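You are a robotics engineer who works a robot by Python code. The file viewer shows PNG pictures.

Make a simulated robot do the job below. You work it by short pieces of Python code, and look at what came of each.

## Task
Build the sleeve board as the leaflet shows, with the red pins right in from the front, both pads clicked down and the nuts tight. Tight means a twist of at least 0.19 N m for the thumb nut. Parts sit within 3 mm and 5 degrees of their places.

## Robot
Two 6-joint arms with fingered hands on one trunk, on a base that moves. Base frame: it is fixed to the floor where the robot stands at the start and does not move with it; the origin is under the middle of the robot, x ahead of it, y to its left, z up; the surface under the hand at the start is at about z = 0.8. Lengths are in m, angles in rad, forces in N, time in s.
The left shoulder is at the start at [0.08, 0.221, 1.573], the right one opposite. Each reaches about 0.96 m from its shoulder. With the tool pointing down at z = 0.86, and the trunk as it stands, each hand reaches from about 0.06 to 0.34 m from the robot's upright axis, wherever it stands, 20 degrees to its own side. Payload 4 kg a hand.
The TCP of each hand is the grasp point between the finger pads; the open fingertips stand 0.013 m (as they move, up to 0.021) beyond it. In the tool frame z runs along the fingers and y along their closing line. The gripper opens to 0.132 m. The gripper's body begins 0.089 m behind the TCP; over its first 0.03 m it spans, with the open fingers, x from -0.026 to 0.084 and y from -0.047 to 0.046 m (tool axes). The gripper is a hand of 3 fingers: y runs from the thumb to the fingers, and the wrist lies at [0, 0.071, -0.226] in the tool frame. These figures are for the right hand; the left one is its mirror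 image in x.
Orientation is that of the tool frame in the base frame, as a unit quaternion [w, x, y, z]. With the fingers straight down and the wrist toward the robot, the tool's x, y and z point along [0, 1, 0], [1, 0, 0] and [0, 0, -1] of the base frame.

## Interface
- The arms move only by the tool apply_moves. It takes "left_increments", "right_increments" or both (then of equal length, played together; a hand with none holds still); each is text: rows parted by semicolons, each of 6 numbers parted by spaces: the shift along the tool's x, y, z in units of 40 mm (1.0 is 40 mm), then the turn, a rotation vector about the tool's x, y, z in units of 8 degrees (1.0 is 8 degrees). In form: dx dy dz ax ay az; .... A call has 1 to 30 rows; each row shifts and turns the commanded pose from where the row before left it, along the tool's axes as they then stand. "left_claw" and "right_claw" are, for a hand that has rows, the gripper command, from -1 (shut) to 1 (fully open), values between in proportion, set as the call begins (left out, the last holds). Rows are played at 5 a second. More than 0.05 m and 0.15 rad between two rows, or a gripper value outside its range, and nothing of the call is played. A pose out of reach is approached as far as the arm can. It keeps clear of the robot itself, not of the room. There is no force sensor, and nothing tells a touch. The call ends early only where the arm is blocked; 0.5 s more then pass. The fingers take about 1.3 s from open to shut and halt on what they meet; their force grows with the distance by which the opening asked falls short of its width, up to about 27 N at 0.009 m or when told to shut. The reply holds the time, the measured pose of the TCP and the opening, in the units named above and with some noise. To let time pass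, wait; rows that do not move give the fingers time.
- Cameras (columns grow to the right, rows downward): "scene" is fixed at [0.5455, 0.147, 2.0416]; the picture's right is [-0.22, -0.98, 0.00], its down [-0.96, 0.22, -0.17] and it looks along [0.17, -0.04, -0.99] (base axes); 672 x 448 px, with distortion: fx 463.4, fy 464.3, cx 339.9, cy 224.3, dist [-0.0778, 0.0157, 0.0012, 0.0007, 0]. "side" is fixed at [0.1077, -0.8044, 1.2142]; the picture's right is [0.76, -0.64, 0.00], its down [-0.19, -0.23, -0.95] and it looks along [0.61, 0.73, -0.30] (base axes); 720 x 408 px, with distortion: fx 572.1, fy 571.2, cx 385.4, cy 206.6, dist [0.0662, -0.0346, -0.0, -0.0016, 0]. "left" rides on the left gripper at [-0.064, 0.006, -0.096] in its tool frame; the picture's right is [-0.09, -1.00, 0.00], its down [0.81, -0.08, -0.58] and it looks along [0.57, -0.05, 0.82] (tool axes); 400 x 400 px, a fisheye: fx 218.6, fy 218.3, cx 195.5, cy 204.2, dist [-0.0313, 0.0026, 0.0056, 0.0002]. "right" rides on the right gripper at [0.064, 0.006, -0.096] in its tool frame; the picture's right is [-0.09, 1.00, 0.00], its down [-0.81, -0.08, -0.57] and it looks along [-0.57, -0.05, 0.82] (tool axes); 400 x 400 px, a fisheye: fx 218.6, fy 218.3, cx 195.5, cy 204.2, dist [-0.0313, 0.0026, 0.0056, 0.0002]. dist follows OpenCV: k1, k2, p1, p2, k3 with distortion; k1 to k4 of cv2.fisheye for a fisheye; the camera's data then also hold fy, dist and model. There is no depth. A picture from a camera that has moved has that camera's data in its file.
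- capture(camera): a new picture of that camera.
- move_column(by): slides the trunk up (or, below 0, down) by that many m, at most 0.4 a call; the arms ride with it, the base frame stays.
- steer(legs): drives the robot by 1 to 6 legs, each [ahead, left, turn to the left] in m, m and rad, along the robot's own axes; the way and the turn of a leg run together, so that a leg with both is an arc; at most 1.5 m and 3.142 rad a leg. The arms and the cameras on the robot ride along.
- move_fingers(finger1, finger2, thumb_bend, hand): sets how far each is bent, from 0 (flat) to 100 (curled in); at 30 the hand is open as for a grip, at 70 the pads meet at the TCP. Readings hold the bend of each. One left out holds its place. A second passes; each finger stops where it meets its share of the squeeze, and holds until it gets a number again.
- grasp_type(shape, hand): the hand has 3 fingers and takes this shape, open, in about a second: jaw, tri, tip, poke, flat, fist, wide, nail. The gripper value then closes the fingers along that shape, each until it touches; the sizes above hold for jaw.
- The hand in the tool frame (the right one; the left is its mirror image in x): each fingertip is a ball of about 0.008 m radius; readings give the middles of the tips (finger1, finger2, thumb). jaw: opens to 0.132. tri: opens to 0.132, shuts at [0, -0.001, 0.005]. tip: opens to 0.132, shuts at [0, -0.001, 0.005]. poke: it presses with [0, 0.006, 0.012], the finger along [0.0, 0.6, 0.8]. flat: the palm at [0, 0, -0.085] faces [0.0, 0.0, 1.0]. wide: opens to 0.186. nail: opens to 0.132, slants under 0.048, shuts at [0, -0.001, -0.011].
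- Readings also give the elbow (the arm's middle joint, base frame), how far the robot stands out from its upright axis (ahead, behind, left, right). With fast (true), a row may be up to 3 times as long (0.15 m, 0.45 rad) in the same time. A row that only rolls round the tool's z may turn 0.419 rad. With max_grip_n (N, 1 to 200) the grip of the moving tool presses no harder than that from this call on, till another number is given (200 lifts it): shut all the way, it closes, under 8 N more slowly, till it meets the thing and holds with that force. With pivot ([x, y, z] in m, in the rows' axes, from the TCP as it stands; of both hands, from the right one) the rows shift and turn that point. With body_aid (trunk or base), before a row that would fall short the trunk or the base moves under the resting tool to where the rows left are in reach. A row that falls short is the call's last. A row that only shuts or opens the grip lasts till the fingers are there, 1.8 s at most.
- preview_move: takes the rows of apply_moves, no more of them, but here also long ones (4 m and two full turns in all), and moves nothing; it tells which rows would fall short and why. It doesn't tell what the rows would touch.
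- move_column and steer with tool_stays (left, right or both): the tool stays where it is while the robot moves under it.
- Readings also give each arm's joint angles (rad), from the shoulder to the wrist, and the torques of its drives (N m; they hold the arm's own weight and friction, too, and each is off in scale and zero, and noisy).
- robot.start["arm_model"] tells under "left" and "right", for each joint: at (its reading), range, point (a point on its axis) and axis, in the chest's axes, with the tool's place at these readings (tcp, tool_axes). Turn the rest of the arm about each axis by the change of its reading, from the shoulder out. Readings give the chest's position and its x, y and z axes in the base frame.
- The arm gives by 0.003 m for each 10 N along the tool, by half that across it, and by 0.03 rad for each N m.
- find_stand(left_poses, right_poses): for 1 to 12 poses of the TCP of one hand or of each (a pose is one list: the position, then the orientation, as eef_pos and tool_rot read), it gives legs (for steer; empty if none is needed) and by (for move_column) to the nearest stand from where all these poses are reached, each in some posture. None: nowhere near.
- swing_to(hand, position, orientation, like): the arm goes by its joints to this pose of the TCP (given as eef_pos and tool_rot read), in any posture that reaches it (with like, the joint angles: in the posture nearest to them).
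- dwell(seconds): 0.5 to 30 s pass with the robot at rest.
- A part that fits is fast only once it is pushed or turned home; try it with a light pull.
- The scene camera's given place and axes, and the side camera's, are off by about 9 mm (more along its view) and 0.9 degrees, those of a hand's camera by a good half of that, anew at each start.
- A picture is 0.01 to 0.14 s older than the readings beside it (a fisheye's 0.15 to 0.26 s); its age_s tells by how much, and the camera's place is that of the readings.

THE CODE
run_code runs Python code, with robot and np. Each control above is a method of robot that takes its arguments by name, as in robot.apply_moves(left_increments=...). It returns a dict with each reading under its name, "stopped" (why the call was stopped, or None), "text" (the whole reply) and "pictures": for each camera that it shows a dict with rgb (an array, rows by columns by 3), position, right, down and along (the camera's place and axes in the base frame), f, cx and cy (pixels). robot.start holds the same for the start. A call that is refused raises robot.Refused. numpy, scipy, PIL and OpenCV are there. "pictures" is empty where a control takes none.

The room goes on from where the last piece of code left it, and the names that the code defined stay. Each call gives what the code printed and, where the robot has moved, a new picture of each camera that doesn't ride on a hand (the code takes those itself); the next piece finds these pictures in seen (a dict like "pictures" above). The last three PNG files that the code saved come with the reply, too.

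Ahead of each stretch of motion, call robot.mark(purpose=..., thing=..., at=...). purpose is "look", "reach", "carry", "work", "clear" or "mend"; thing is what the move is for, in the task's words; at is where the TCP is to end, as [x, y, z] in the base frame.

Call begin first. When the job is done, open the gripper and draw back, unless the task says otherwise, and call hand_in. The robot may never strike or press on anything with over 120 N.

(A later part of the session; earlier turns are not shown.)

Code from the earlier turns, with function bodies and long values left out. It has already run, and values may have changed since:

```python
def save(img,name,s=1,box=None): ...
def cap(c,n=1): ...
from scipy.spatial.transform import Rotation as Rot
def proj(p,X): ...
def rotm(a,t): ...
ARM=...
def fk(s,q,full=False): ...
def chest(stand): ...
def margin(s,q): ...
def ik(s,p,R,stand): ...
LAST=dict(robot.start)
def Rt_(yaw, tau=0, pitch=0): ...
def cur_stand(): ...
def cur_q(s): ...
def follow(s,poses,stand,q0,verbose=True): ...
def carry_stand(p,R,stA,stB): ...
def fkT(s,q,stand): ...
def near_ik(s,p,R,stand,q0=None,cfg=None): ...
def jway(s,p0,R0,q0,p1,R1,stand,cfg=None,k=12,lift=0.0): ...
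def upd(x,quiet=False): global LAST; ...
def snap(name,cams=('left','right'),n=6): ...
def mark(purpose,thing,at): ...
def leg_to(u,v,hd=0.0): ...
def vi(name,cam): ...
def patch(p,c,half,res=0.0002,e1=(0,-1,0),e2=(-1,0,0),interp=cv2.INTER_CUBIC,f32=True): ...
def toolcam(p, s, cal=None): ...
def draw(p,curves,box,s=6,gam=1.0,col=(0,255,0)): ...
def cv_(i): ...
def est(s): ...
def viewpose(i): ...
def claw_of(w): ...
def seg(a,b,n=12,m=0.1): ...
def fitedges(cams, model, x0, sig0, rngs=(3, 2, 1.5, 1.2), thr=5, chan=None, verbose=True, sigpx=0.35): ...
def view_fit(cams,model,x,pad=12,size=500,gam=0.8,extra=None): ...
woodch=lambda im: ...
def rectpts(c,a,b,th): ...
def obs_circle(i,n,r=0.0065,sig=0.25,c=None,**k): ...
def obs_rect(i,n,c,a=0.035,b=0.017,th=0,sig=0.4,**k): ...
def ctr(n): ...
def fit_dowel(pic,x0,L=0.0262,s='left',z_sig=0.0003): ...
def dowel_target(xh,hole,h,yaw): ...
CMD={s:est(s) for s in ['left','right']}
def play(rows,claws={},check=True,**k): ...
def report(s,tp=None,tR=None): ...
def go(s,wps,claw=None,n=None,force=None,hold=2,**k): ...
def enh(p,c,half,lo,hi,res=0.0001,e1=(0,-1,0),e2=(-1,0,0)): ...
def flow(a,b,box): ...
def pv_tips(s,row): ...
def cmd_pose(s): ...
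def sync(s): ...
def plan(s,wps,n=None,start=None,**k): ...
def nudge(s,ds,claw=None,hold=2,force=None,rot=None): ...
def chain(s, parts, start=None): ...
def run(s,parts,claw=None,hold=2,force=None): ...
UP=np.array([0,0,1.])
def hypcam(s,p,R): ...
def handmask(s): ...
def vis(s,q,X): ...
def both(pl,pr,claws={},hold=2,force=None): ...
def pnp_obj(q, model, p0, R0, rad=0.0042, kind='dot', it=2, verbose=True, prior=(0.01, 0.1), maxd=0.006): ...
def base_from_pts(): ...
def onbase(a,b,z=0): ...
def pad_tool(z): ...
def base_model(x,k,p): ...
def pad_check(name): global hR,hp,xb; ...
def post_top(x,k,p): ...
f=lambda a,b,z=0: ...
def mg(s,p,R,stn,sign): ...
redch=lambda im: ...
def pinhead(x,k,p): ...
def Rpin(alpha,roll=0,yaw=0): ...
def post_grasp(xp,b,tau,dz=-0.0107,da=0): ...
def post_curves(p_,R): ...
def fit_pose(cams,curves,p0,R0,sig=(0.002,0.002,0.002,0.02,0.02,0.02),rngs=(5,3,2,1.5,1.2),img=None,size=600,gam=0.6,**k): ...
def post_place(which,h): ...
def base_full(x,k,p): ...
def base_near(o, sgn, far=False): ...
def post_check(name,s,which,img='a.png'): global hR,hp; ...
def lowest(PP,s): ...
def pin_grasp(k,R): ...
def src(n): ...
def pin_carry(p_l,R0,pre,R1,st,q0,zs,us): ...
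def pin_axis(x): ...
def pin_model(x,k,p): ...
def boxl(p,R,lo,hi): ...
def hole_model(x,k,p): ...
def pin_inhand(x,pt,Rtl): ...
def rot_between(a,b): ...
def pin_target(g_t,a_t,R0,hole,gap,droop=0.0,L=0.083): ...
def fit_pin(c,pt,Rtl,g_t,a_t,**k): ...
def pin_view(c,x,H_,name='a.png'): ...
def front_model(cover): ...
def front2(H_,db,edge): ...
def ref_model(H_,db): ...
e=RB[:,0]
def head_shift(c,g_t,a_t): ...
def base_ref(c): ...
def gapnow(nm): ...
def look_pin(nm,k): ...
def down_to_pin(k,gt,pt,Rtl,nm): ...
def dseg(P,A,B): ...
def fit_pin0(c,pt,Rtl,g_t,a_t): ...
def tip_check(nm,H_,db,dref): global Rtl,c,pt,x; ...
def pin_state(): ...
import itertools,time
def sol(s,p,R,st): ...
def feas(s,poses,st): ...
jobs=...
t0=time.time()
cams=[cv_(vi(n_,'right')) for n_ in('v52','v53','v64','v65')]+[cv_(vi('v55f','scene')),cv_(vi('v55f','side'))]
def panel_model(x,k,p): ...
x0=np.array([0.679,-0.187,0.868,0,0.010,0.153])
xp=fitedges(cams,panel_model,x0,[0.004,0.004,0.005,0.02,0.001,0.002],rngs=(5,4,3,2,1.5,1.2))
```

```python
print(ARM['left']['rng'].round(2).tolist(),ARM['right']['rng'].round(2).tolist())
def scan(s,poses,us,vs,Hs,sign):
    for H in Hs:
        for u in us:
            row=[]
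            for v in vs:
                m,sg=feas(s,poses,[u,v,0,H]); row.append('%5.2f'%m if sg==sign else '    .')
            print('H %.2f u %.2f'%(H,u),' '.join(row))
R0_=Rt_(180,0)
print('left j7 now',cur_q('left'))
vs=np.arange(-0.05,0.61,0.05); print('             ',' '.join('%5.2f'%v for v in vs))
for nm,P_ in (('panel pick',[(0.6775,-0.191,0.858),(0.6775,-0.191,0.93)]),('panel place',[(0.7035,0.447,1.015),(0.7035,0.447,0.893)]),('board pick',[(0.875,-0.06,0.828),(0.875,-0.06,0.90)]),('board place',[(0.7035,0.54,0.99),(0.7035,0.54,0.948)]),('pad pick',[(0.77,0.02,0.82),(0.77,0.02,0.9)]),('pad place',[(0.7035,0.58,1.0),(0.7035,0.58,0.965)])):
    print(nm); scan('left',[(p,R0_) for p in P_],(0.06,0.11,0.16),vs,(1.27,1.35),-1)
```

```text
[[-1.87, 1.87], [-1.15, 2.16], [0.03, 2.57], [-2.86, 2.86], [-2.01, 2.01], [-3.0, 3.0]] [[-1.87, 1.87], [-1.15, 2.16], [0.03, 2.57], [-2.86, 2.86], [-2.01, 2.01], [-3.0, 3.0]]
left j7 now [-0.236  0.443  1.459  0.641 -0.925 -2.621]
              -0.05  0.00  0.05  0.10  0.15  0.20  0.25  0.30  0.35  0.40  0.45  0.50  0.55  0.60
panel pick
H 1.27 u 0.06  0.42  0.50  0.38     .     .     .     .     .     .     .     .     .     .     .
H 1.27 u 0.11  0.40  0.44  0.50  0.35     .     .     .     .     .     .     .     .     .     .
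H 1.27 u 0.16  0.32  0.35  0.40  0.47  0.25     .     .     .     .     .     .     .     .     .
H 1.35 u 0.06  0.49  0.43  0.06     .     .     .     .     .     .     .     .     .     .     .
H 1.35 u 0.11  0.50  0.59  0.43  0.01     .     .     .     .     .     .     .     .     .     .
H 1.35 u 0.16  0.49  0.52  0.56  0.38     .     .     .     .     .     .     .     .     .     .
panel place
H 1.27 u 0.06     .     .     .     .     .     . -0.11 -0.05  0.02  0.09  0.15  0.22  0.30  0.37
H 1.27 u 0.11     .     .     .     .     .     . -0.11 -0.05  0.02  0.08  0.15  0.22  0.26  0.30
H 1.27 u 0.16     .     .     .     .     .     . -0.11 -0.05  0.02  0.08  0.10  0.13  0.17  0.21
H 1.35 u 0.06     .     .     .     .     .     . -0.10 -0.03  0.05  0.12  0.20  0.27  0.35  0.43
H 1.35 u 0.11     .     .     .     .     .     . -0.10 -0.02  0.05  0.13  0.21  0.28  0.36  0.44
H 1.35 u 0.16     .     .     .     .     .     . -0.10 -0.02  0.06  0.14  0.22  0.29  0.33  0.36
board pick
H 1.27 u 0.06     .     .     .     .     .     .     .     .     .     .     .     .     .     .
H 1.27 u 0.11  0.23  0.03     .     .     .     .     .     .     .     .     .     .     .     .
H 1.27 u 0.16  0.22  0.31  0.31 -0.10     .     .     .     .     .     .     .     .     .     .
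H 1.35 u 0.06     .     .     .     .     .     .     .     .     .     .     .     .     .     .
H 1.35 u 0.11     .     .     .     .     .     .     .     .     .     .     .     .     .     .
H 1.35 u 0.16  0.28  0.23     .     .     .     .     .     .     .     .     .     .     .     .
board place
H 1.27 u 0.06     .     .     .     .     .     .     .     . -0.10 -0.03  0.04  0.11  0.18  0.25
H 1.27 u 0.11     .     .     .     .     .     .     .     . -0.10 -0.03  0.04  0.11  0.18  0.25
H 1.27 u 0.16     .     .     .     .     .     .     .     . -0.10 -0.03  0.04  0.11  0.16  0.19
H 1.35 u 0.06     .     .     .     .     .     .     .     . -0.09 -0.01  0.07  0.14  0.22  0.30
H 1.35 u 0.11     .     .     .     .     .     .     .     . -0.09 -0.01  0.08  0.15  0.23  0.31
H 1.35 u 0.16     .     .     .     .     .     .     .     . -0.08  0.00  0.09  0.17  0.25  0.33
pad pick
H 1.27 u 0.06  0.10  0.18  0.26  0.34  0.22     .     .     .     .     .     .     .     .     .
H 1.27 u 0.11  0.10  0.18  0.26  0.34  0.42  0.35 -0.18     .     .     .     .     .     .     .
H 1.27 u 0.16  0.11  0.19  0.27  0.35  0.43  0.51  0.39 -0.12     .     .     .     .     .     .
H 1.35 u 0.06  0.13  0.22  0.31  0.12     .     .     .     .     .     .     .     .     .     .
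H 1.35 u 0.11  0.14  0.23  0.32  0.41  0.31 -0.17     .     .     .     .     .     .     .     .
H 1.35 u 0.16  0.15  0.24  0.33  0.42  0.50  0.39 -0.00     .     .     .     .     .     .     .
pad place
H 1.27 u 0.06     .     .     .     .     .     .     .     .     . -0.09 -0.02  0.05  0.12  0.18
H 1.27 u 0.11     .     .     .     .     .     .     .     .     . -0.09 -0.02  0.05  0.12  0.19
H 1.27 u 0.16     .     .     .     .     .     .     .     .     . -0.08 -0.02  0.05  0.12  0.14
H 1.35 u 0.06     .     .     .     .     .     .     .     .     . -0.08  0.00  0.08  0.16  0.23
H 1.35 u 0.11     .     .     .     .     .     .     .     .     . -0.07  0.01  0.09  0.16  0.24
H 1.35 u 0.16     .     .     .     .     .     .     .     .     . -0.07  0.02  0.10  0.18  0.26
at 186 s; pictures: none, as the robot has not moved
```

```python
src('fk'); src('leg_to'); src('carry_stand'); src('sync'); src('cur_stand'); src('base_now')
def arm_pts(s,p,R,st,q0=None):
    q=near_ik(s,p,R,st,cfg=0) if q0 is None else near_ik(s,p,R,st,q0); c,Rc=chest(st); J=fk(s,q,True)[2]
    sh,el=Rc@J[1]+c,Rc@J[2]+c; wr=p+R@np.array([0,0.071,-0.226]); sx=1 if s=='right' else -1
    return q,[(sh,el,0.065),(el,wr,0.055),(wr,p+R@np.array([0,0,-0.11]),0.05),(p+R@np.array([0,0,-0.11]),p,0.04),(p+R@np.array([0,0,-0.11]),p+R@np.array([sx*0.07,0.006,-0.1]),0.018)]
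def segdist(a,b,c_,d_):
    t=np.linspace(0,1,15)[:,None]; A=a+(b-a)*t; B=c_+(d_-c_)*t; return np.linalg.norm(A[:,None]-B[None],axis=2).min()
def arm_clear(PL,PR,st):
    n=max(len(PL),len(PR)); out=[]; ql,qr=cur_q('left'),cur_q('right')
    for k in range(n):
        ql,A=arm_pts('left',*PL[min(k,len(PL)-1)],st,ql); qr,B=arm_pts('right',*PR[min(k,len(PR)-1)],st,qr)
        out.append(min(segdist(a[0],a[1],b[0],b[1])-a[2]-b[2] for a in A for b in B))
    return np.array(out)
st=cur_stand(); S1=[0.13,0.10,0.0,1.27]
PAN=np.array([0.6775,-0.191,0.865]); RPAN=Rt_(180-0.3,0)
hovP=PAN+np.array([-0.0005,0,0.055])
hl,Rhl=carry_stand(hovP+UP*0.035,RPAN,S1,st); print(hl)
pl,Rl=CMD['left']; pl=pl+UP*0.0045; pr,Rr=CMD['right']; pr=pr-e*0.003
WL=[(pl+np.array([0,-0.004,0.07]),Rl),(np.array([0.67,0.30,1.0]),Rt_(180,32)),(hl,Rhl)]
park=np.array([st[0]+0.34,st[1]-0.49,0.97]); Rpark=Rt_(-150,-5)
pb=pr-e*0.05+UP*0.008
way,_=jway('right',pb,Rr,near_ik('right',pb,Rr,st,cur_q('right')),park,Rpark,st,k=4)
WR=[(pr-e*0.022+UP*0.002,Rr),(pb,Rr),(np.array([0.555,0.40,0.86]),way[0][1]),(np.array([0.51,0.24,0.90]),way[1][1]),(np.array([0.45,0.09,0.94]),way[2][1]),(park,Rpark)]
rowsR,PR=chain('right',[(WR,dict(ease=2))],start=(pr,Rr)); rowsL,PL=chain('left',[(WL,dict(ease=2,n=len(rowsR)))],start=(pl,Rl))
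print(len(rowsR),len(rowsL),follow('right',PR,st,cur_q('right'),False),follow('left',PL,st,cur_q('left'),False))
print(arm_clear(PL,PR,st).round(3))
for w in PL: print(w[0].round(3),'cam',(w[0]+w[1]@np.array([-0.075,0.006,-0.1])).round(3))
```

```text
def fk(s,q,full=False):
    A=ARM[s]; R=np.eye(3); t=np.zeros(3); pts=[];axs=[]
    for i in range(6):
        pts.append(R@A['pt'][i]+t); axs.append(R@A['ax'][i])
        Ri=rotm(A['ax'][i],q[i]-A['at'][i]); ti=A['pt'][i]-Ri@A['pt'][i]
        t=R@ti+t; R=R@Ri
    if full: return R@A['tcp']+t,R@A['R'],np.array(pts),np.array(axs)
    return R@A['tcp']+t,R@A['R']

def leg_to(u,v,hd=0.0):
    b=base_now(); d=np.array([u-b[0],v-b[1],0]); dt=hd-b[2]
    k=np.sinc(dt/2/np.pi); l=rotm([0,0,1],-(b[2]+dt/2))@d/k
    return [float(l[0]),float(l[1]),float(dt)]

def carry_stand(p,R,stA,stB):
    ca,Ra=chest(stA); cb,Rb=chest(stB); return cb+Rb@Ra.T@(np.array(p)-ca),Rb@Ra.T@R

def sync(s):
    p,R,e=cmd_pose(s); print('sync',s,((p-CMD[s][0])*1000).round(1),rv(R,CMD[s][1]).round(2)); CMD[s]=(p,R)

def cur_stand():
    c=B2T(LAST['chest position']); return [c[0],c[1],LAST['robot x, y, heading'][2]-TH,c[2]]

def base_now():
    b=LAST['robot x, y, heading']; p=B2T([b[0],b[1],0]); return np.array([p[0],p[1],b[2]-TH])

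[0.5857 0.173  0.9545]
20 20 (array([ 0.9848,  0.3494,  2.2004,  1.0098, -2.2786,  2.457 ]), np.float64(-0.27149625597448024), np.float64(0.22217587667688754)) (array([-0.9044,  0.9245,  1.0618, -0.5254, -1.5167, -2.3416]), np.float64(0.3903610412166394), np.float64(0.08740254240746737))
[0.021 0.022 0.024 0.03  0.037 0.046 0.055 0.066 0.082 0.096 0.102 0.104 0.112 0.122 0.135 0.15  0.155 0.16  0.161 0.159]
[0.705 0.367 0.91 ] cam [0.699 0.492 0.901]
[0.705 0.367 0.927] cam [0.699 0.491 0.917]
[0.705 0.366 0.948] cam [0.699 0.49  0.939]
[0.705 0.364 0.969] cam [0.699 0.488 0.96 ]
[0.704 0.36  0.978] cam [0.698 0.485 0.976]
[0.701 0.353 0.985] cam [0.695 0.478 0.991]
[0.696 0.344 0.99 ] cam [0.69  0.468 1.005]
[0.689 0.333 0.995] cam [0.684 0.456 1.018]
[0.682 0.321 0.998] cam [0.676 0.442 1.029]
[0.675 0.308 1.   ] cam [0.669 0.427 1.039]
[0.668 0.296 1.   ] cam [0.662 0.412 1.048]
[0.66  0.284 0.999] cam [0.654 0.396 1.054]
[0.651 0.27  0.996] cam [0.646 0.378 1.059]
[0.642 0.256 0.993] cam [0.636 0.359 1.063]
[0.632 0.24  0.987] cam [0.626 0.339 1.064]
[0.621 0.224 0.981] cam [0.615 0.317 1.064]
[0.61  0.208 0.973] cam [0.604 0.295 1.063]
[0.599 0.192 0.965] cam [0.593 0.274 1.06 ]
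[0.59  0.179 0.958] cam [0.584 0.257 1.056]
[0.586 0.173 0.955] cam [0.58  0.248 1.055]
at 186 s; pictures: none, as the robot has not moved
```

```python
for q_ in([0.85,0.45,1.8,0.65,-1.6,2.0],[0.8,0.4,1.85,0.7,-1.55,1.9],[0.9,0.5,1.8,0.7,-1.6,2.0]):
    p_,R_=fkT('right',np.array(q_),st); print(q_,(p_-np.array([st[0],st[1],0])).round(3),R_[:,2].round(2),R_[:,1].round(2))
park,Rpark=fkT('right',np.array([0.95,0.5,1.85,0.7,-1.65,2.0]),st); print(park,Rpark.round(2))
way,_=jway('right',pb,Rr,near_ik('right',pb,Rr,st,cur_q('right')),park,Rpark,st,k=4)
WR=[(pr-e*0.022+UP*0.002,Rr),(pb,Rr),(np.array([0.565,0.40,0.86]),way[0][1]),(np.array([0.54,0.24,0.895]),way[1][1]),(np.array([0.51,0.07,0.93]),way[2][1]),(park,Rpark)]
rowsR,PR=chain('right',[(WR,dict(ease=2))],start=(pr,Rr)); rowsL,PL=chain('left',[(WL,dict(ease=2,n=len(rowsR)))],start=(pl,Rl))
print(len(rowsR),len(rowsL),follow('right',PR,st,cur_q('right'),False)); print(arm_clear(PL,PR,st).round(3))
```

```text
[0.85, 0.45, 1.8, 0.65, -1.6, 2.0] [ 0.517 -0.622  0.935] [ 0.25 -0.29 -0.93] [-0.91 -0.41 -0.12]
[0.8, 0.4, 1.85, 0.7, -1.55, 1.9] [ 0.542 -0.592  0.938] [ 0.35 -0.31 -0.88] [-0.84 -0.52 -0.15]
[0.9, 0.5, 1.8, 0.7, -1.6, 2.0] [ 0.513 -0.647  0.967] [ 0.3 -0.3 -0.9] [-0.9  -0.39 -0.17]
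[ 0.5225 -0.1985  0.9808] [[ 0.29 -0.92  0.28]
 [-0.87 -0.37 -0.33]
 [ 0.41 -0.15 -0.9 ]]
22 22 (array([ 0.9493,  0.4987,  1.8499,  0.6995, -1.6487,  1.9995]), np.float64(0.11141607922972341), np.float64(0.2625207051140075))
[0.021 0.02  0.024 0.041 0.058 0.072 0.088 0.103 0.104 0.107 0.113 0.121 0.131 0.143 0.155 0.17  0.187 0.195 0.184 0.172 0.162 0.158]
at 186 s; pictures: none, as the robot has not moved
```

```python
for q_ in([0.7,0.15,2.05,0.6,-1.6,2.0],[0.72,0.2,2.05,0.6,-1.7,2.05],[0.75,0.25,2.0,0.6,-1.75,2.1]):
    p_,R_=fkT('right',np.array(q_),st); print(q_,(p_-np.array([st[0],st[1],0])).round(3),R_[:,2].round(2),R_[:,1].round(2))
park,Rpark=fkT('right',np.array([0.72,0.22,2.05,0.6,-1.7,2.05]),st); print(park,Rpark.round(2))
way,_=jway('right',pb,Rr,near_ik('right',pb,Rr,st,cur_q('right')),park,Rpark,st,k=4)
WR=[(pr-e*0.022+UP*0.002,Rr),(pb,Rr),(np.array([0.565,0.40,0.86]),way[0][1]),(np.array([0.545,0.24,0.895]),way[1][1]),(np.array([0.52,0.08,0.92]),way[2][1]),(park,Rpark)]
rowsR,PR=chain('right',[(WR,dict(ease=2))],start=(pr,Rr)); rowsL,PL=chain('left',[(WL,dict(ease=2,n=len(rowsR)))],start=(pl,Rl))
print(len(rowsR),len(rowsL),follow('right',PR,st,cur_q('right'),False)); print(arm_clear(PL,PR,st).round(3))
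```

```text
[0.7, 0.15, 2.05, 0.6, -1.6, 2.0] [ 0.486 -0.494  0.869] [ 0.22 -0.25 -0.94] [-0.86 -0.51 -0.06]
[0.72, 0.2, 2.05, 0.6, -1.7, 2.05] [ 0.476 -0.501  0.882] [ 0.17 -0.23 -0.96] [-0.86 -0.5  -0.03]
[0.75, 0.25, 2.0, 0.6, -1.75, 2.1] [ 0.47  -0.515  0.883] [ 0.11 -0.19 -0.98] [-0.89 -0.46 -0.01]
[ 0.5199 -0.0424  0.892 ] [[ 0.47 -0.86  0.18]
 [-0.83 -0.5  -0.24]
 [ 0.3  -0.04 -0.95]]
18 18 (array([ 0.7189,  0.2194,  2.0499,  0.5993, -1.699 ,  2.0503]), np.float64(0.1535377346489728), np.float64(0.23086305866416001))
[0.022 0.023 0.029 0.045 0.058 0.068 0.079 0.09  0.089 0.085 0.084 0.083 0.085 0.089 0.094 0.103 0.112 0.118]
at 186 s; pictures: none, as the robot has not moved
```

```python
park,Rpark=fkT('right',np.array([0.72,0.34,2.03,0.6,-1.75,2.1]),st); print(park,Rpark.round(2))
assert park[2]>0.935
way,_=jway('right',pb,Rr,near_ik('right',pb,Rr,st,cur_q('right')),park,Rpark,st,k=4)
WR=[(pr-e*0.022+UP*0.002,Rr),(pb,Rr),(np.array([0.565,0.40,0.86]),way[0][1]),(np.array([0.55,0.23,0.895]),way[1][1]),(np.array([0.54,0.07,0.925]),way[2][1]),(park,Rpark)]
rowsR,PR=chain('right',[(WR,dict(ease=2))],start=(pr,Rr)); rowsL,PL=chain('left',[(WL,dict(ease=2,n=len(rowsR)))],start=(pl,Rl))
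print(len(rowsR),len(rowsL),follow('right',PR,st,cur_q('right'),False)); cl=arm_clear(PL,PR,st); print(cl.round(3)); assert cl.min()>0.015
mark('clear','red pin and post',pb)
both([([(pl,Rl)],dict(n=1,ease=0))],[([(pr+e*0.001,Rr)],dict(n=1,ease=0))],claws={'left':claw_of(0.074),'right':claw_of(0.024)},hold=2)
print(LAST['left_grip_width'],LAST['right_grip_width'])
mark('reach','panel',PAN)
both([(WL,dict(ease=2,n=len(rowsR)))],[(WR,dict(ease=2))],hold=0)
```

```text
[ 0.5409 -0.0619  0.9395] [[ 0.45 -0.87  0.2 ]
 [-0.83 -0.49 -0.26]
 [ 0.32 -0.05 -0.94]]
18 18 (array([ 0.7192,  0.3394,  2.0299,  0.5994, -1.7492,  2.1001]), np.float64(0.18729284696853998), np.float64(0.238973087399879))
[0.022 0.022 0.03  0.046 0.06  0.071 0.084 0.095 0.089 0.084 0.08  0.077 0.079 0.085 0.095 0.106 0.113 0.115]
left t 187.9 p [0.7046 0.367  0.9012] err mm [-0.7 -0.3 -0.4] deg [-0.01  0.07  0.24] | vs cmd [-0.7 -0.3 -0.4] [-0.01  0.07  0.24] w 0.0731 tips [[-0.0116, 0.0445, 0.0053], [0.0124, 0.0454, 0.0043], [-0.0003, -0.046, 0.004]] q [-0.24  0.44  1.47  0.63 -0.94 -2.61] tq [-0.28 20.57  8.38  0.78  0.68 -0.02]
right t 187.9 p [0.6409 0.5358 0.8288] err mm [-1.6 -0.3 -0. ] deg [0.1  0.12 0.01] | vs cmd [-1.6 -0.3 -0. ] [0.1  0.12 0.01] w 0.0243 tips [[0.0124, 0.0206, 0.0052], [-0.0119, 0.0217, 0.0059], [0.0003, -0.0212, 0.0038]] q [-0.67  0.01  1.67 -0.03 -0.38  1.64] tq [ 0.43 14.36  6.86  0.22  1.21 -0.3 ]
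0.0731 0.0243
left t 192.7 p [0.5853 0.1709 0.9541] err mm [-0.4 -2.1 -0.4] deg [ 0.03 -0.03  0.15] | vs cmd [-0.4 -2.1 -0.4] [ 0.03 -0.03  0.15] w 0.0731 tips [[-0.0116, 0.0445, 0.0053], [0.0124, 0.0454, 0.0043], [-0.0003, -0.046, 0.004]] q [-0.91  0.91  1.11 -0.53 -1.54 -2.34] tq [-1.05 25.86  7.89 -0.3   0.35 -0.17]
right t 192.7 p [ 0.5421 -0.0616  0.9388] err mm [ 1.2  0.3 -0.7] deg [-0.03  0.07  0.07] | vs cmd [ 1.2  0.3 -0.7] [-0.03  0.07  0.07] w 0.023 tips [[0.0115, 0.021, 0.005], [-0.0117, 0.0201, 0.0058], [0.0003, -0.0212, 0.0038]] q [ 0.72  0.33  2.05  0.6  -1.76  2.1 ] tq [-0.46 16.64  5.03  0.63  0.57 -0.07]
at 193 s; pictures: scene, side
```

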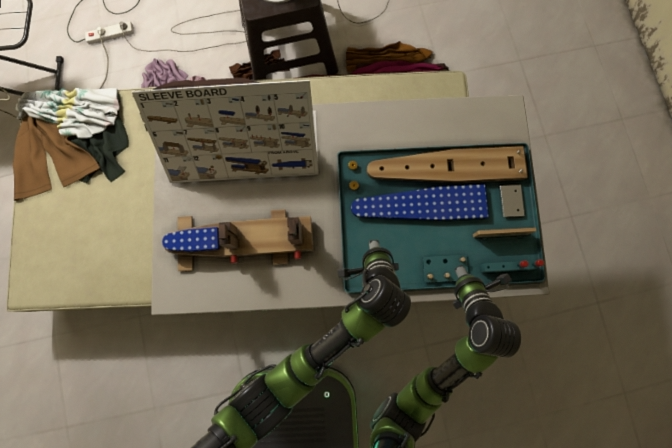

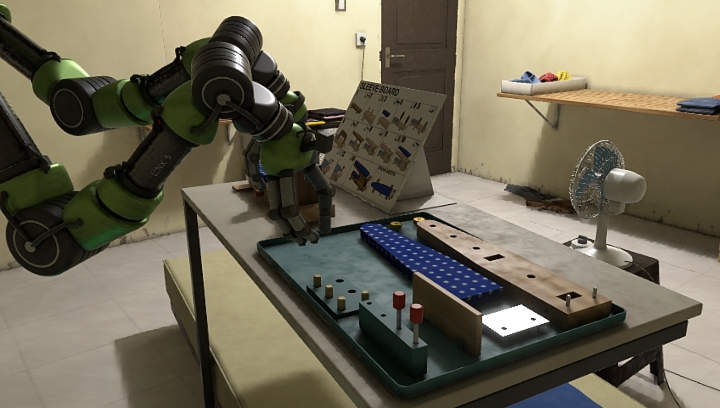

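```python
snap('v70',('scene','left','right'),n=8); cs_=cv_(vi('v70','scene'))
im,_,_=patch(cs_,[0.69,0.5,0.832],(0.27,0.09),res=0.0004); save(np.clip(im*1.2,0,255),'b.png')
print(LAST['right_elbow'] if 'right_elbow' in LAST else '', leg_to(S1[0]-0.006,S1[1]))
r=upd(robot.steer(legs=[leg_to(S1[0]-0.006,S1[1])])); print(r['stopped'])
sync('left'); sync('right'); print(cur_stand()); report('left')
snap('v71',('left','right'),n=6); c=cv_(vi('v71','left'))
save(np.hstack([draw(c,panel_model(xp,0,c),(0,0,400,400),2,0.8),draw(cv_(vi('v71','right')),[],(0,0,400,400),2,0.8)]),'a.png')
```

```text
[0.2584, 0.0948, 0.9272] [0.08844959713916696, -0.361706387794656, -0.0015329251994329607]
None
sync left [  88.1 -365.9   -0.1] [-0.04 -0.    0.26]
sync right [  91.5 -364.6   -1.7] [-0.08  0.05  0.25]
[np.float64(0.13093100509695002), np.float64(0.09132333712859189), np.float64(-0.002467074800567043), np.float64(1.2706)]
left t 195.8 p [ 0.6739 -0.1948  0.9537]  | vs cmd [ 0.1 -1.9 -0.7] [ 0.1   0.09 -0.04] w 0.0731 tips [[-0.0116, 0.0445, 0.0053], [0.0124, 0.0454, 0.0043], [-0.0003, -0.046, 0.004]] q [-0.91  0.91  1.11 -0.53 -1.54 -2.34] tq [-0.46 25.8   7.41 -0.29  0.37 -0.3 ]
at 196 s; pictures: scene, side, b.png, a.png
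```

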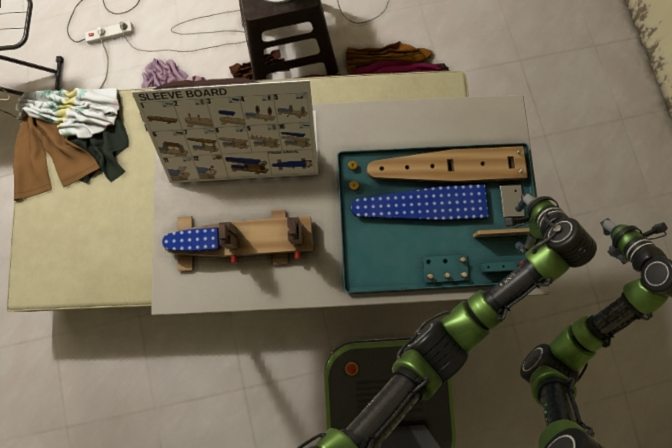

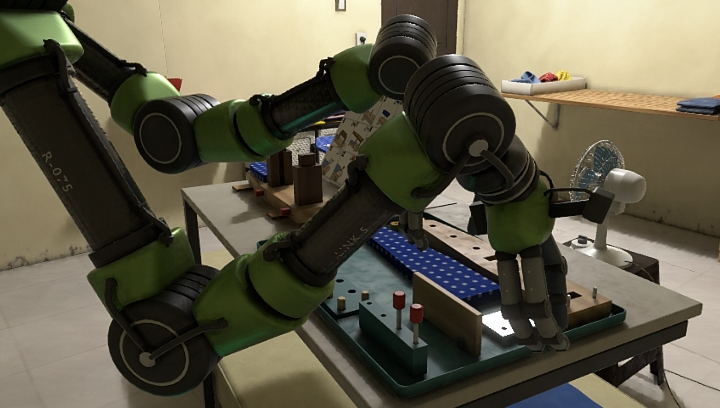

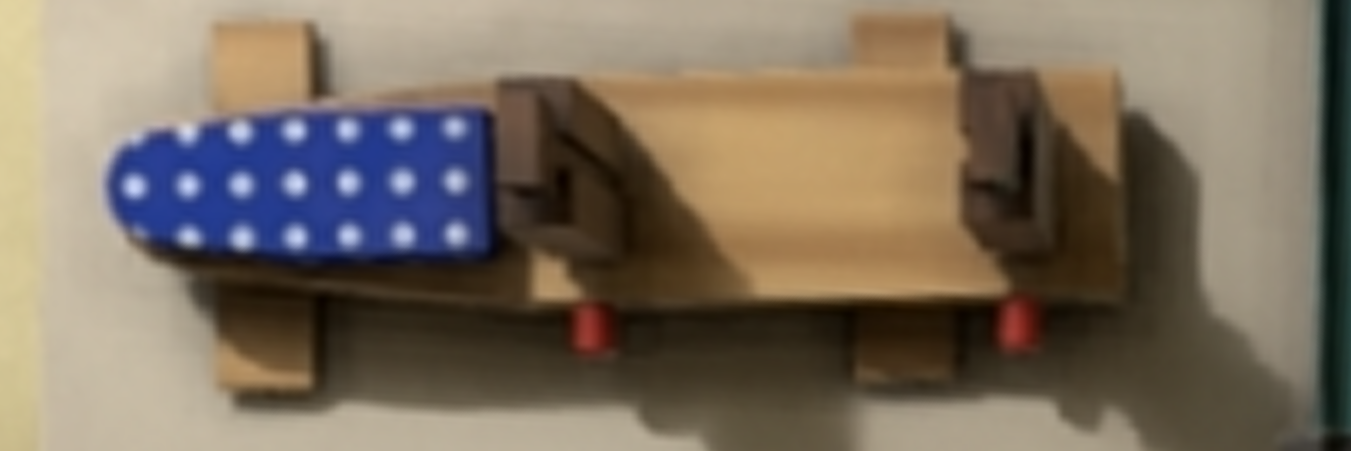

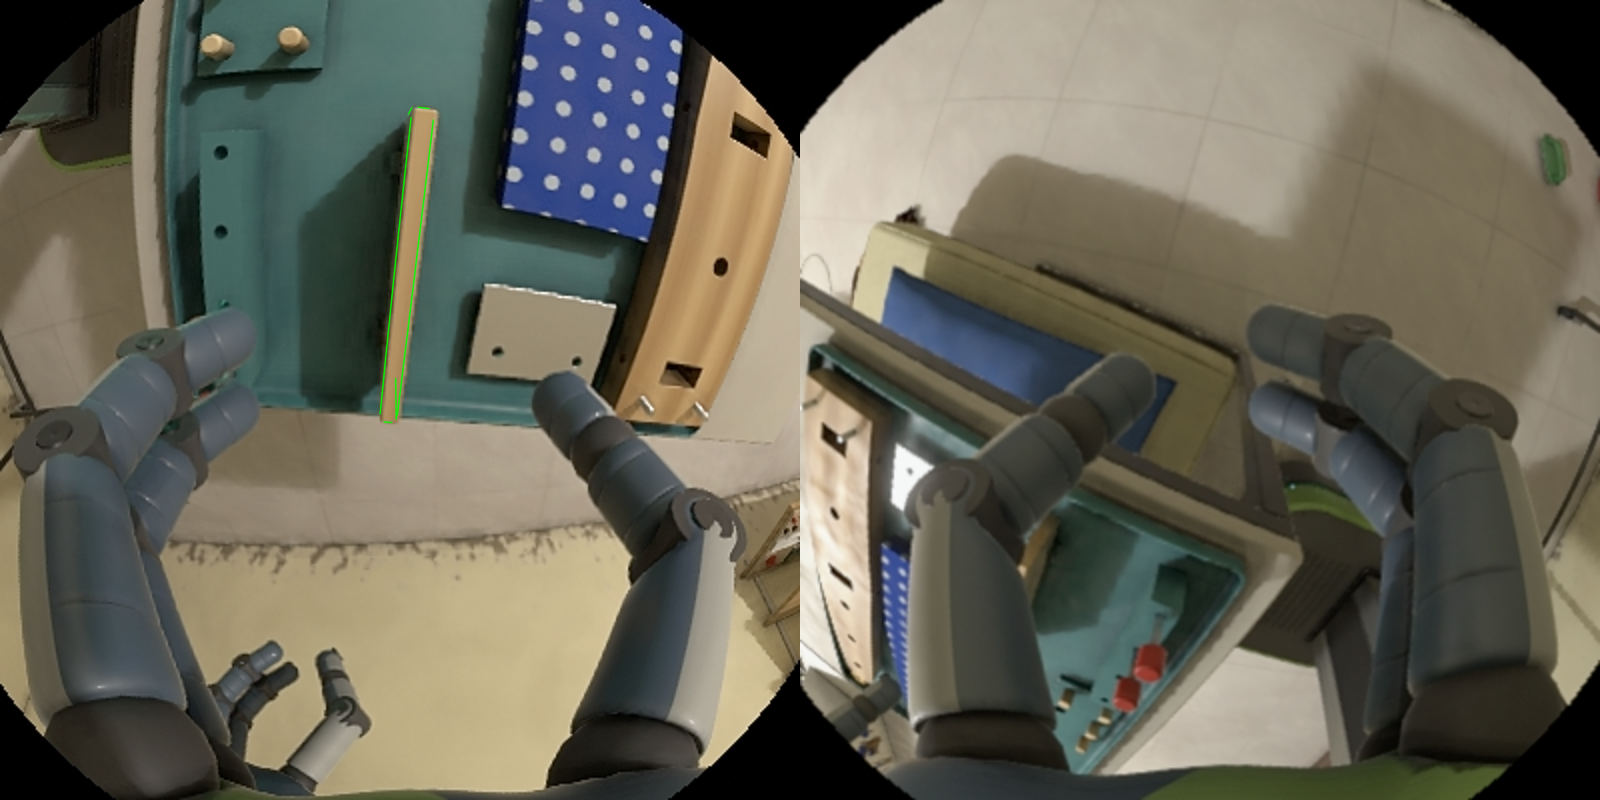

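```python
def panel_top(x,k,p):
    R=rotm([0,0,1],x[3]); T,L=x[4]/2,x[5]/2; f=lambda a,b,z=0:x[:3]+R@np.array([a,b,z])
    return [seg(f(s_*T,-L),f(s_*T,L),40,0.03) for s_ in(-1,1)]+[seg(f(-T,s_*L),f(T,s_*L),5,0.25) for s_ in(-1,1)]
i=vi('v71','left'); c=cv_(i); pt,Rtl=viewpose(i)
xq=fitedges([c],panel_top,np.r_[0.679,-0.1915,0.865,0,0.0095,0.152],[0.003,0.003,0.0005,0.02,0.001,0.002],rngs=(3,2,1.5,1.2),chan=woodch if 'woodch' in globals() else None)
pe,Re=est('left'); print('view-est',(pt-pe)*1000)
save(view_fit([c],panel_top,xq,size=900),'b.png')
PAN=xq[:3]+(pe-pt)*0.7; RPAN=Rt_(180+np.degrees(xq[3]),0)
gP=PAN-UP*0.014-RPAN@np.array([0,-0.0005,0.0047])
run('left',[([(gP+UP*0.03,RPAN),(gP,RPAN)],dict(ease=2,n=7))],claw=claw_of(0.03),hold=2,force=27)
snap('v72',('left',),n=6); i=vi('v72','left'); c=cv_(i); pt,Rtl=viewpose(i)
def panel_left(x,k,p):
    R=rotm([0,0,1],x[3]); T,L=x[4]/2,x[5]/2; f=lambda a,b,z=0:x[:3]+R@np.array([a,b,z])
    return [seg(f(s_*T,-L),f(s_*T,L),40,0.03) for s_ in(-1,1)]+[seg(f(-T,s_*L),f(T,s_*L),5,0.25) for s_ in(-1,1)]
xq2=fitedges([c],panel_top,xq,[0.003,0.003,0.001,0.02,0.0002,0.0003],rngs=(4,2,1.5,1.2),chan=woodch)
print('panel top centre in tool',Rtl.T@(xq2[:3]-pt))
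save(draw(c,panel_top(xq2,0,c),(0,0,400,400),2,0.8),'a.png')
```

```text
fit [ 0.6786 -0.1924  0.8649 -0.0068  0.0095  0.1507] sd*1e3 [0.05 0.2  0.49 0.9  0.08 0.47] n 90 / 90 med 0.08
view-est [-0.4031 -0.292   0.0622]
left t 198.4 p [ 0.6779 -0.1924  0.8554] err mm [-0.5 -0.3 -0.2] deg [0.1  0.27 0.06] | vs cmd [-0.5 -0.3 -0.2] [0.1  0.27 0.06] w 0.0285 tips [[-0.0113, 0.0224, 0.0052], [0.0118, 0.0222, 0.0062], [-0.0005, -0.0243, 0.0036]] q [-0.91  0.83  0.95 -0.54 -1.34 -2.24] tq [-0.62 26.2   8.01 -0.31  0.33 -0.17]
fit [ 0.6786 -0.1919  0.8647 -0.0033  0.0095  0.1507] sd*1e3 [0.07 1.46 0.79 0.62 0.1  0.3 ] n 74 / 90 med 0.13
panel top centre in tool [-0.0008 -0.0012 -0.0098]
at 198 s; pictures: scene, side, b.png, a.png
```

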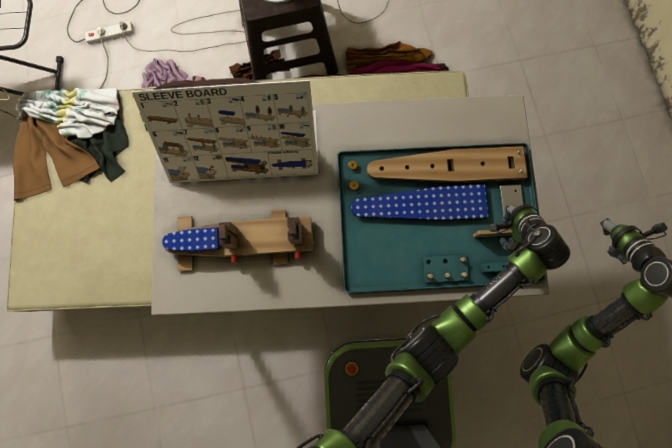

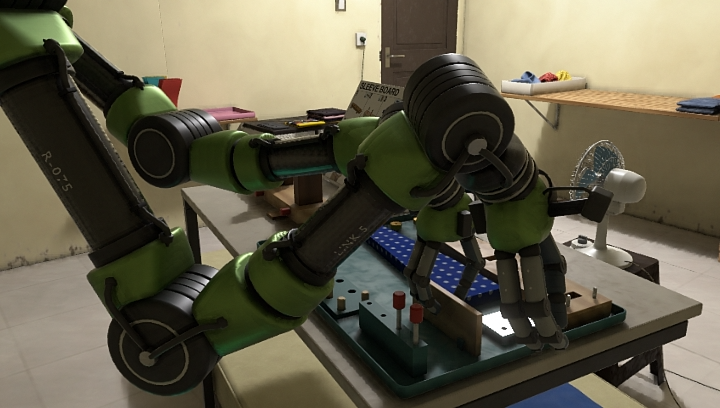

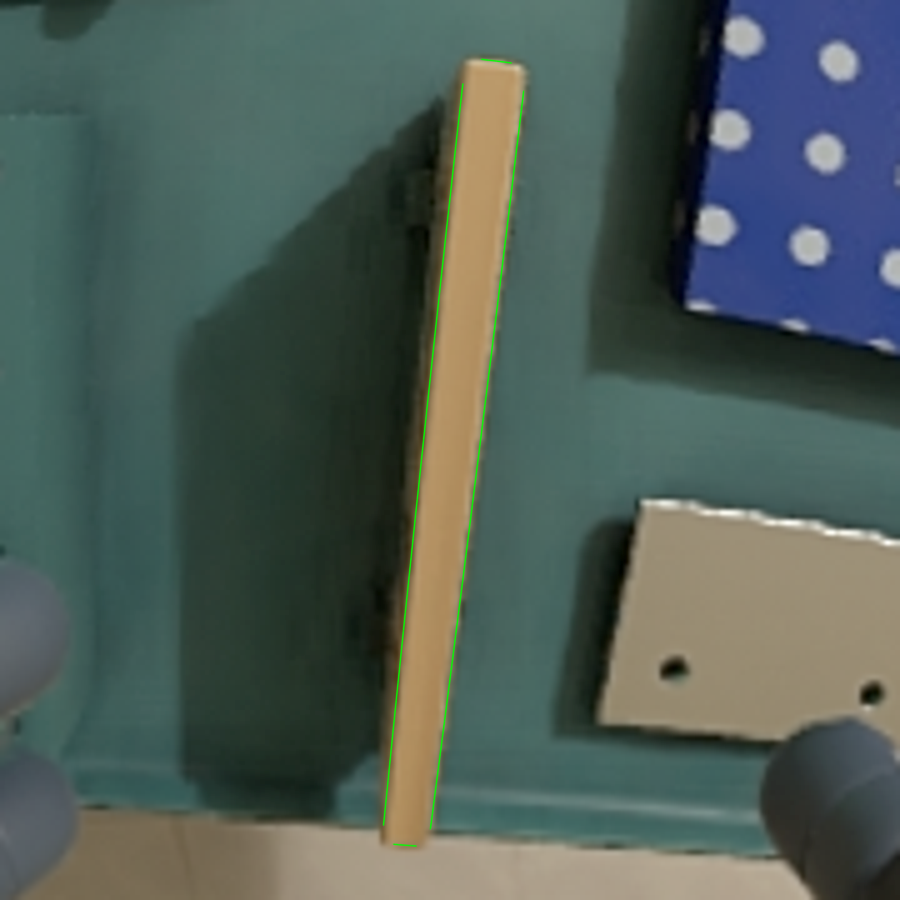

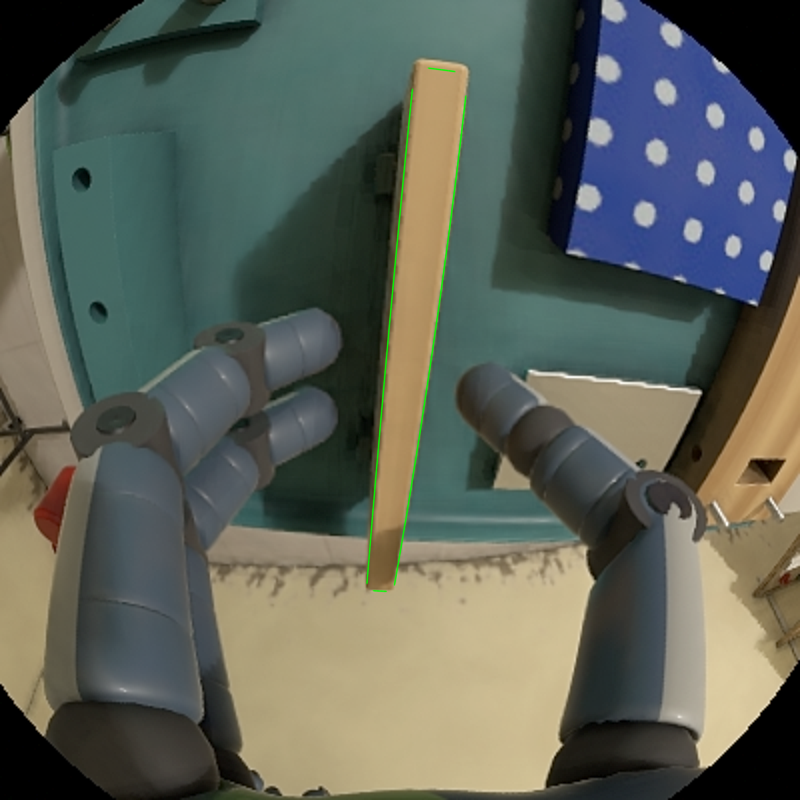

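```python
nudge('left',[(0.0003,0,0)],claw=-1,hold=3,force=22)
snap('v73',('left',),n=4)
p,R=CMD['left']; st=cur_stand(); S2=[0.12,0.44,0.0,1.27]
PC=onbase(0.001,-0.0852,0); print(PC)
hovA=np.array([PC[0],PC[1],0.962+0.0507]); RA=Rt_(180+np.degrees(0.010))
hl,Rhl=carry_stand(hovA+np.array([-0.0,-0.0,0.012]),RA,S2,st); print(hl)
W=[(p+UP*0.02,R),(p+UP*0.05,R),(np.array([0.69,-0.10,0.985]),R),(hl,Rhl)]
rows,PP=chain('left',[(W,dict(ease=2.5))]); print(len(rows),follow('left',PP,st,cur_q('left'),False))
for w in PP: print(w[0].round(3))
```

```text
left t 200.0 p [ 0.6776 -0.1922  0.8551]  | vs cmd [-1.1 -0.  -0.5] [0.12 0.31 0.07] w 0.0064 tips [[-0.0115, 0.0085, 0.0048], [0.0121, 0.0093, 0.0048], [-0.0005, -0.0119, 0.0029]] q [-0.91  0.83  0.95 -0.54 -1.34 -2.24] tq [ 0.27 27.31  8.26 -0.54  0.42 -0.09]
[0.7041 0.4471 0.8402]
[0.7146 0.0989 1.0248]
12 (array([-0.4542,  0.6484,  1.8634, -0.3034, -1.8588, -2.863 ]), np.float64(0.1390154746437755), np.float64(0.13793812071238598))
[ 0.679 -0.192  0.868]
[ 0.679 -0.192  0.894]
[ 0.68  -0.183  0.93 ]
[ 0.683 -0.155  0.956]
[ 0.687 -0.122  0.975]
[ 0.692 -0.087  0.99 ]
[ 0.696 -0.051  1.002]
[ 0.701 -0.014  1.011]
[0.705 0.023 1.019]
[0.71  0.061 1.023]
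[0.713 0.086 1.025]
[0.715 0.099 1.025]
at 200 s; pictures: scene, side
```

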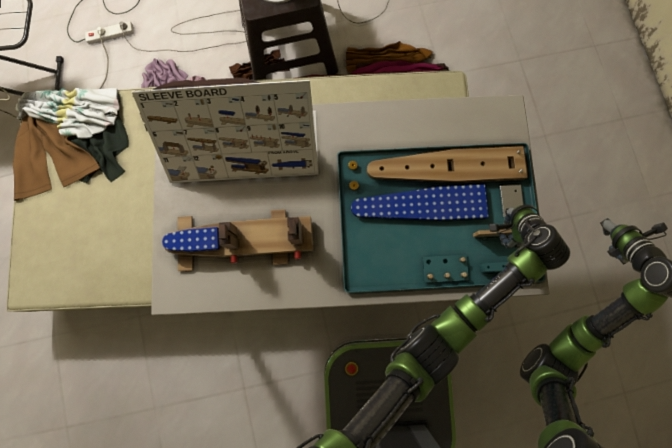

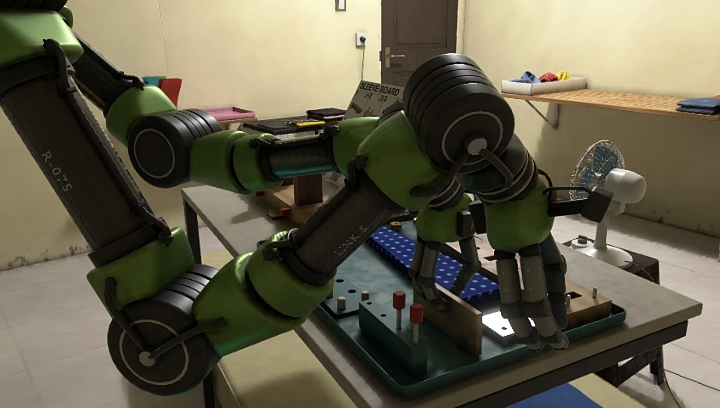

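```python
mark('carry','panel',[PC[0],PC[1],0.8402+0.0507])
W=[(p+UP*0.012,R),(p+UP*0.045,R),(np.array([0.69,-0.10,0.985]),R),(hl,Rhl)]
run('left',[(W,dict(ease=3))],hold=0)
c=cap('left',2); save(c,'b.png',2)
tc=toolcam(c,'left')
def held_panel(p_,R):
    T,L=0.0048,0.076; f=lambda a,b,z=0:p_+R@np.array([a,b,z])
    return [seg(f(-L,s_*T),f(L,s_*T),40,0.03) for s_ in(-1,1)]+[seg(f(s_*L,-T),f(s_*L,T),12,0.25) for s_ in(-1,1)]
pp,Rp=fit_pose([tc],held_panel,np.array([-0.001,-0.001,-0.0098]),np.eye(3),sig=(0.002,0.001,0.001,0.02,0.02,0.02),rngs=(5,3,2,1.5),img='a.png',size=900,gam=0.8)
print(pp,np.degrees(Rot.from_matrix(Rp).as_rotvec()))
```

```text
left t 202.9 p [0.714  0.0983 1.0269] err mm [-0.5 -0.6  2.1] deg [ 0.02 -0.11  0.05] | vs cmd [-0.5 -0.6  2.1] [ 0.02 -0.11  0.05] w 0.0057 tips [[-0.0115, 0.0085, 0.0048], [0.0121, 0.0093, 0.0048], [-0.0005, -0.0119, 0.0029]] q [-0.47  0.65  1.88 -0.31 -1.87 -2.86] tq [-0.59 20.97  6.38 -0.09  0.45 -0.16]
fit [-0.0011 -0.0002  0.0017  0.0019  0.054   0.0169] sd*1e3 [ 0.18  0.04  0.31 18.51  5.73  0.84] n 104 / 104 med 0.29
[-0.0021 -0.0012 -0.0081] [0.1087 3.0933 0.9653]
at 203 s; pictures: scene, side, b.png, a.png
```

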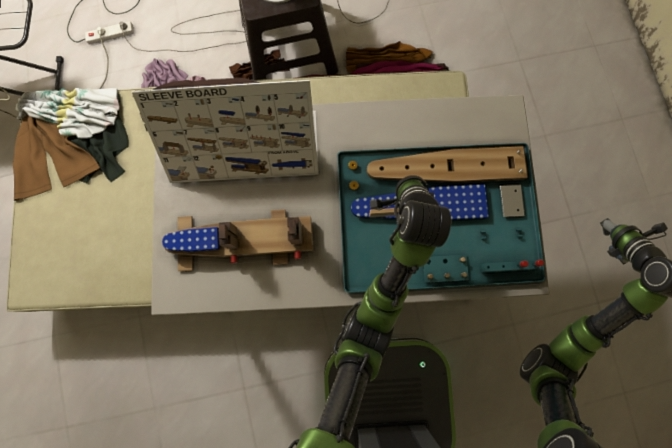

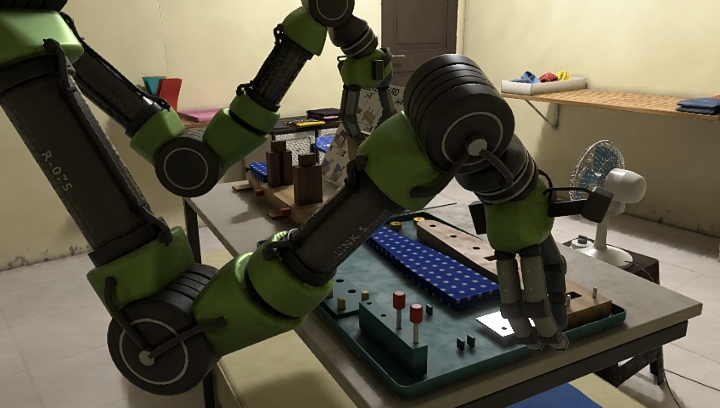

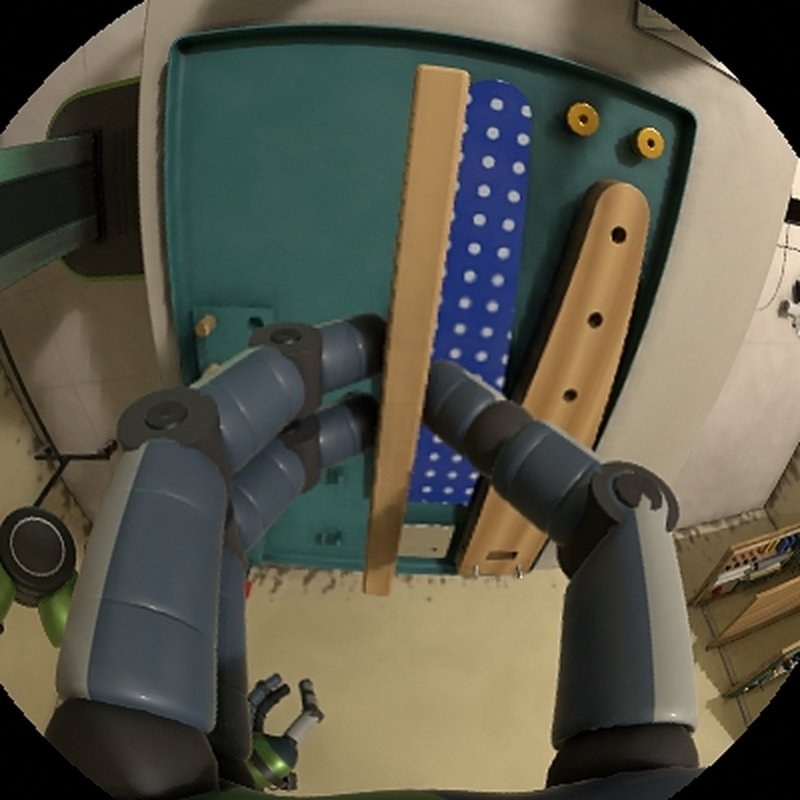

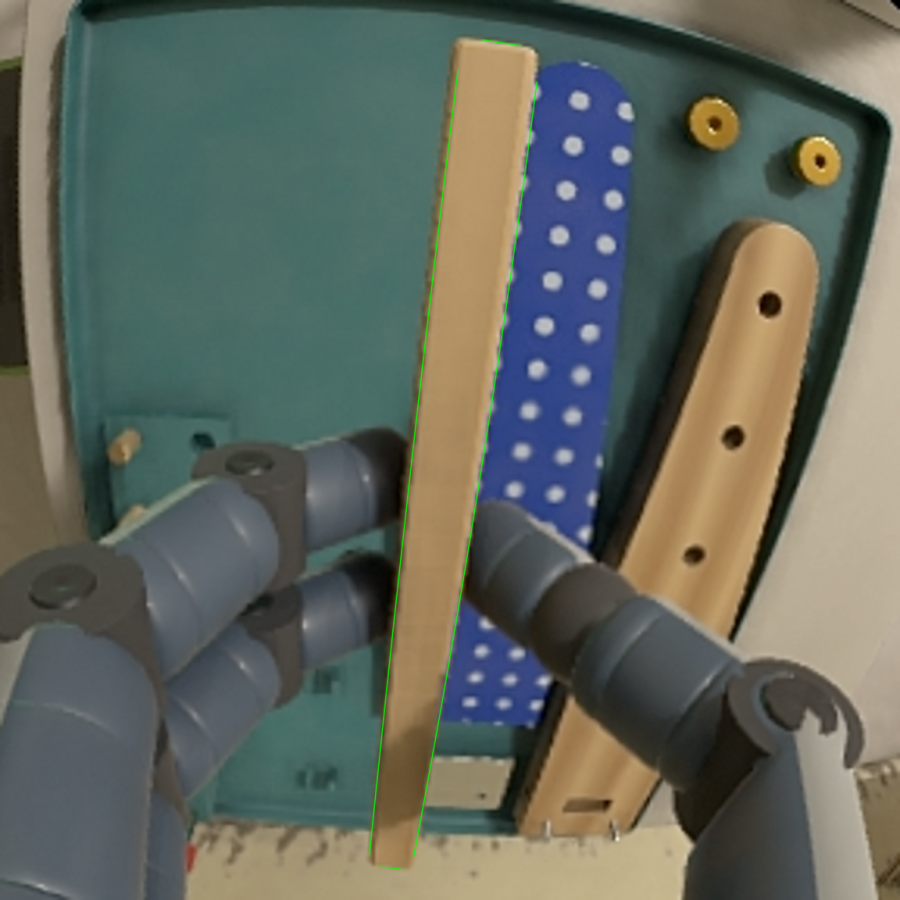

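```python
snap('v74',('left','side','scene'),n=8)
r=upd(robot.steer(legs=[leg_to(S2[0]-0.006,S2[1])])); print(r['stopped'])
sync('left'); sync('right'); print(cur_stand()); report('left')
snap('v75',('left','right','side','scene'),n=10); c=cv_(vi('v75','left')); cr=cv_(vi('v75','right')); cd_=cv_(vi('v75','side')); cs_=cv_(vi('v75','scene'))
save(np.hstack([draw(c,[],(0,0,400,400),2,0.8),draw(cr,[],(0,0,400,400),2,0.8)]),'a.png')
uv=proj(cd_,np.array([[0.704,0.447,0.95]]))[0]; box=(int(uv[0])-50,int(uv[1])-60,int(uv[0])+50,int(uv[1])+40)
save(np.hstack([draw(cd_,[],box,8,0.7),draw(c,[],(150,0,290,140),6,0.7)[:800]]),'b.png')
```

```text
None
sync left [-12.6 350.1   1. ] [ 0.04 -0.14  0.28]
sync right [-10.9 350.5  -0.3] [-0.02  0.01  0.2 ]
[np.float64(0.11733785054540705), np.float64(0.4431072994539626), np.float64(0.010532925199432941), np.float64(1.2703)]
left t 205.9 p [0.7007 0.4488 1.0266]  | vs cmd [-1.2 -0.3  0.8] [ 0.05  0.13 -0.04] w 0.0058 tips [[-0.0115, 0.0085, 0.0048], [0.0121, 0.0093, 0.0048], [-0.0005, -0.0119, 0.0029]] q [-0.47  0.65  1.88 -0.32 -1.87 -2.86] tq [ 0.68 21.83  6.52 -0.1   0.49 -0.2 ]
at 206 s; pictures: scene, side, a.png, b.png
```

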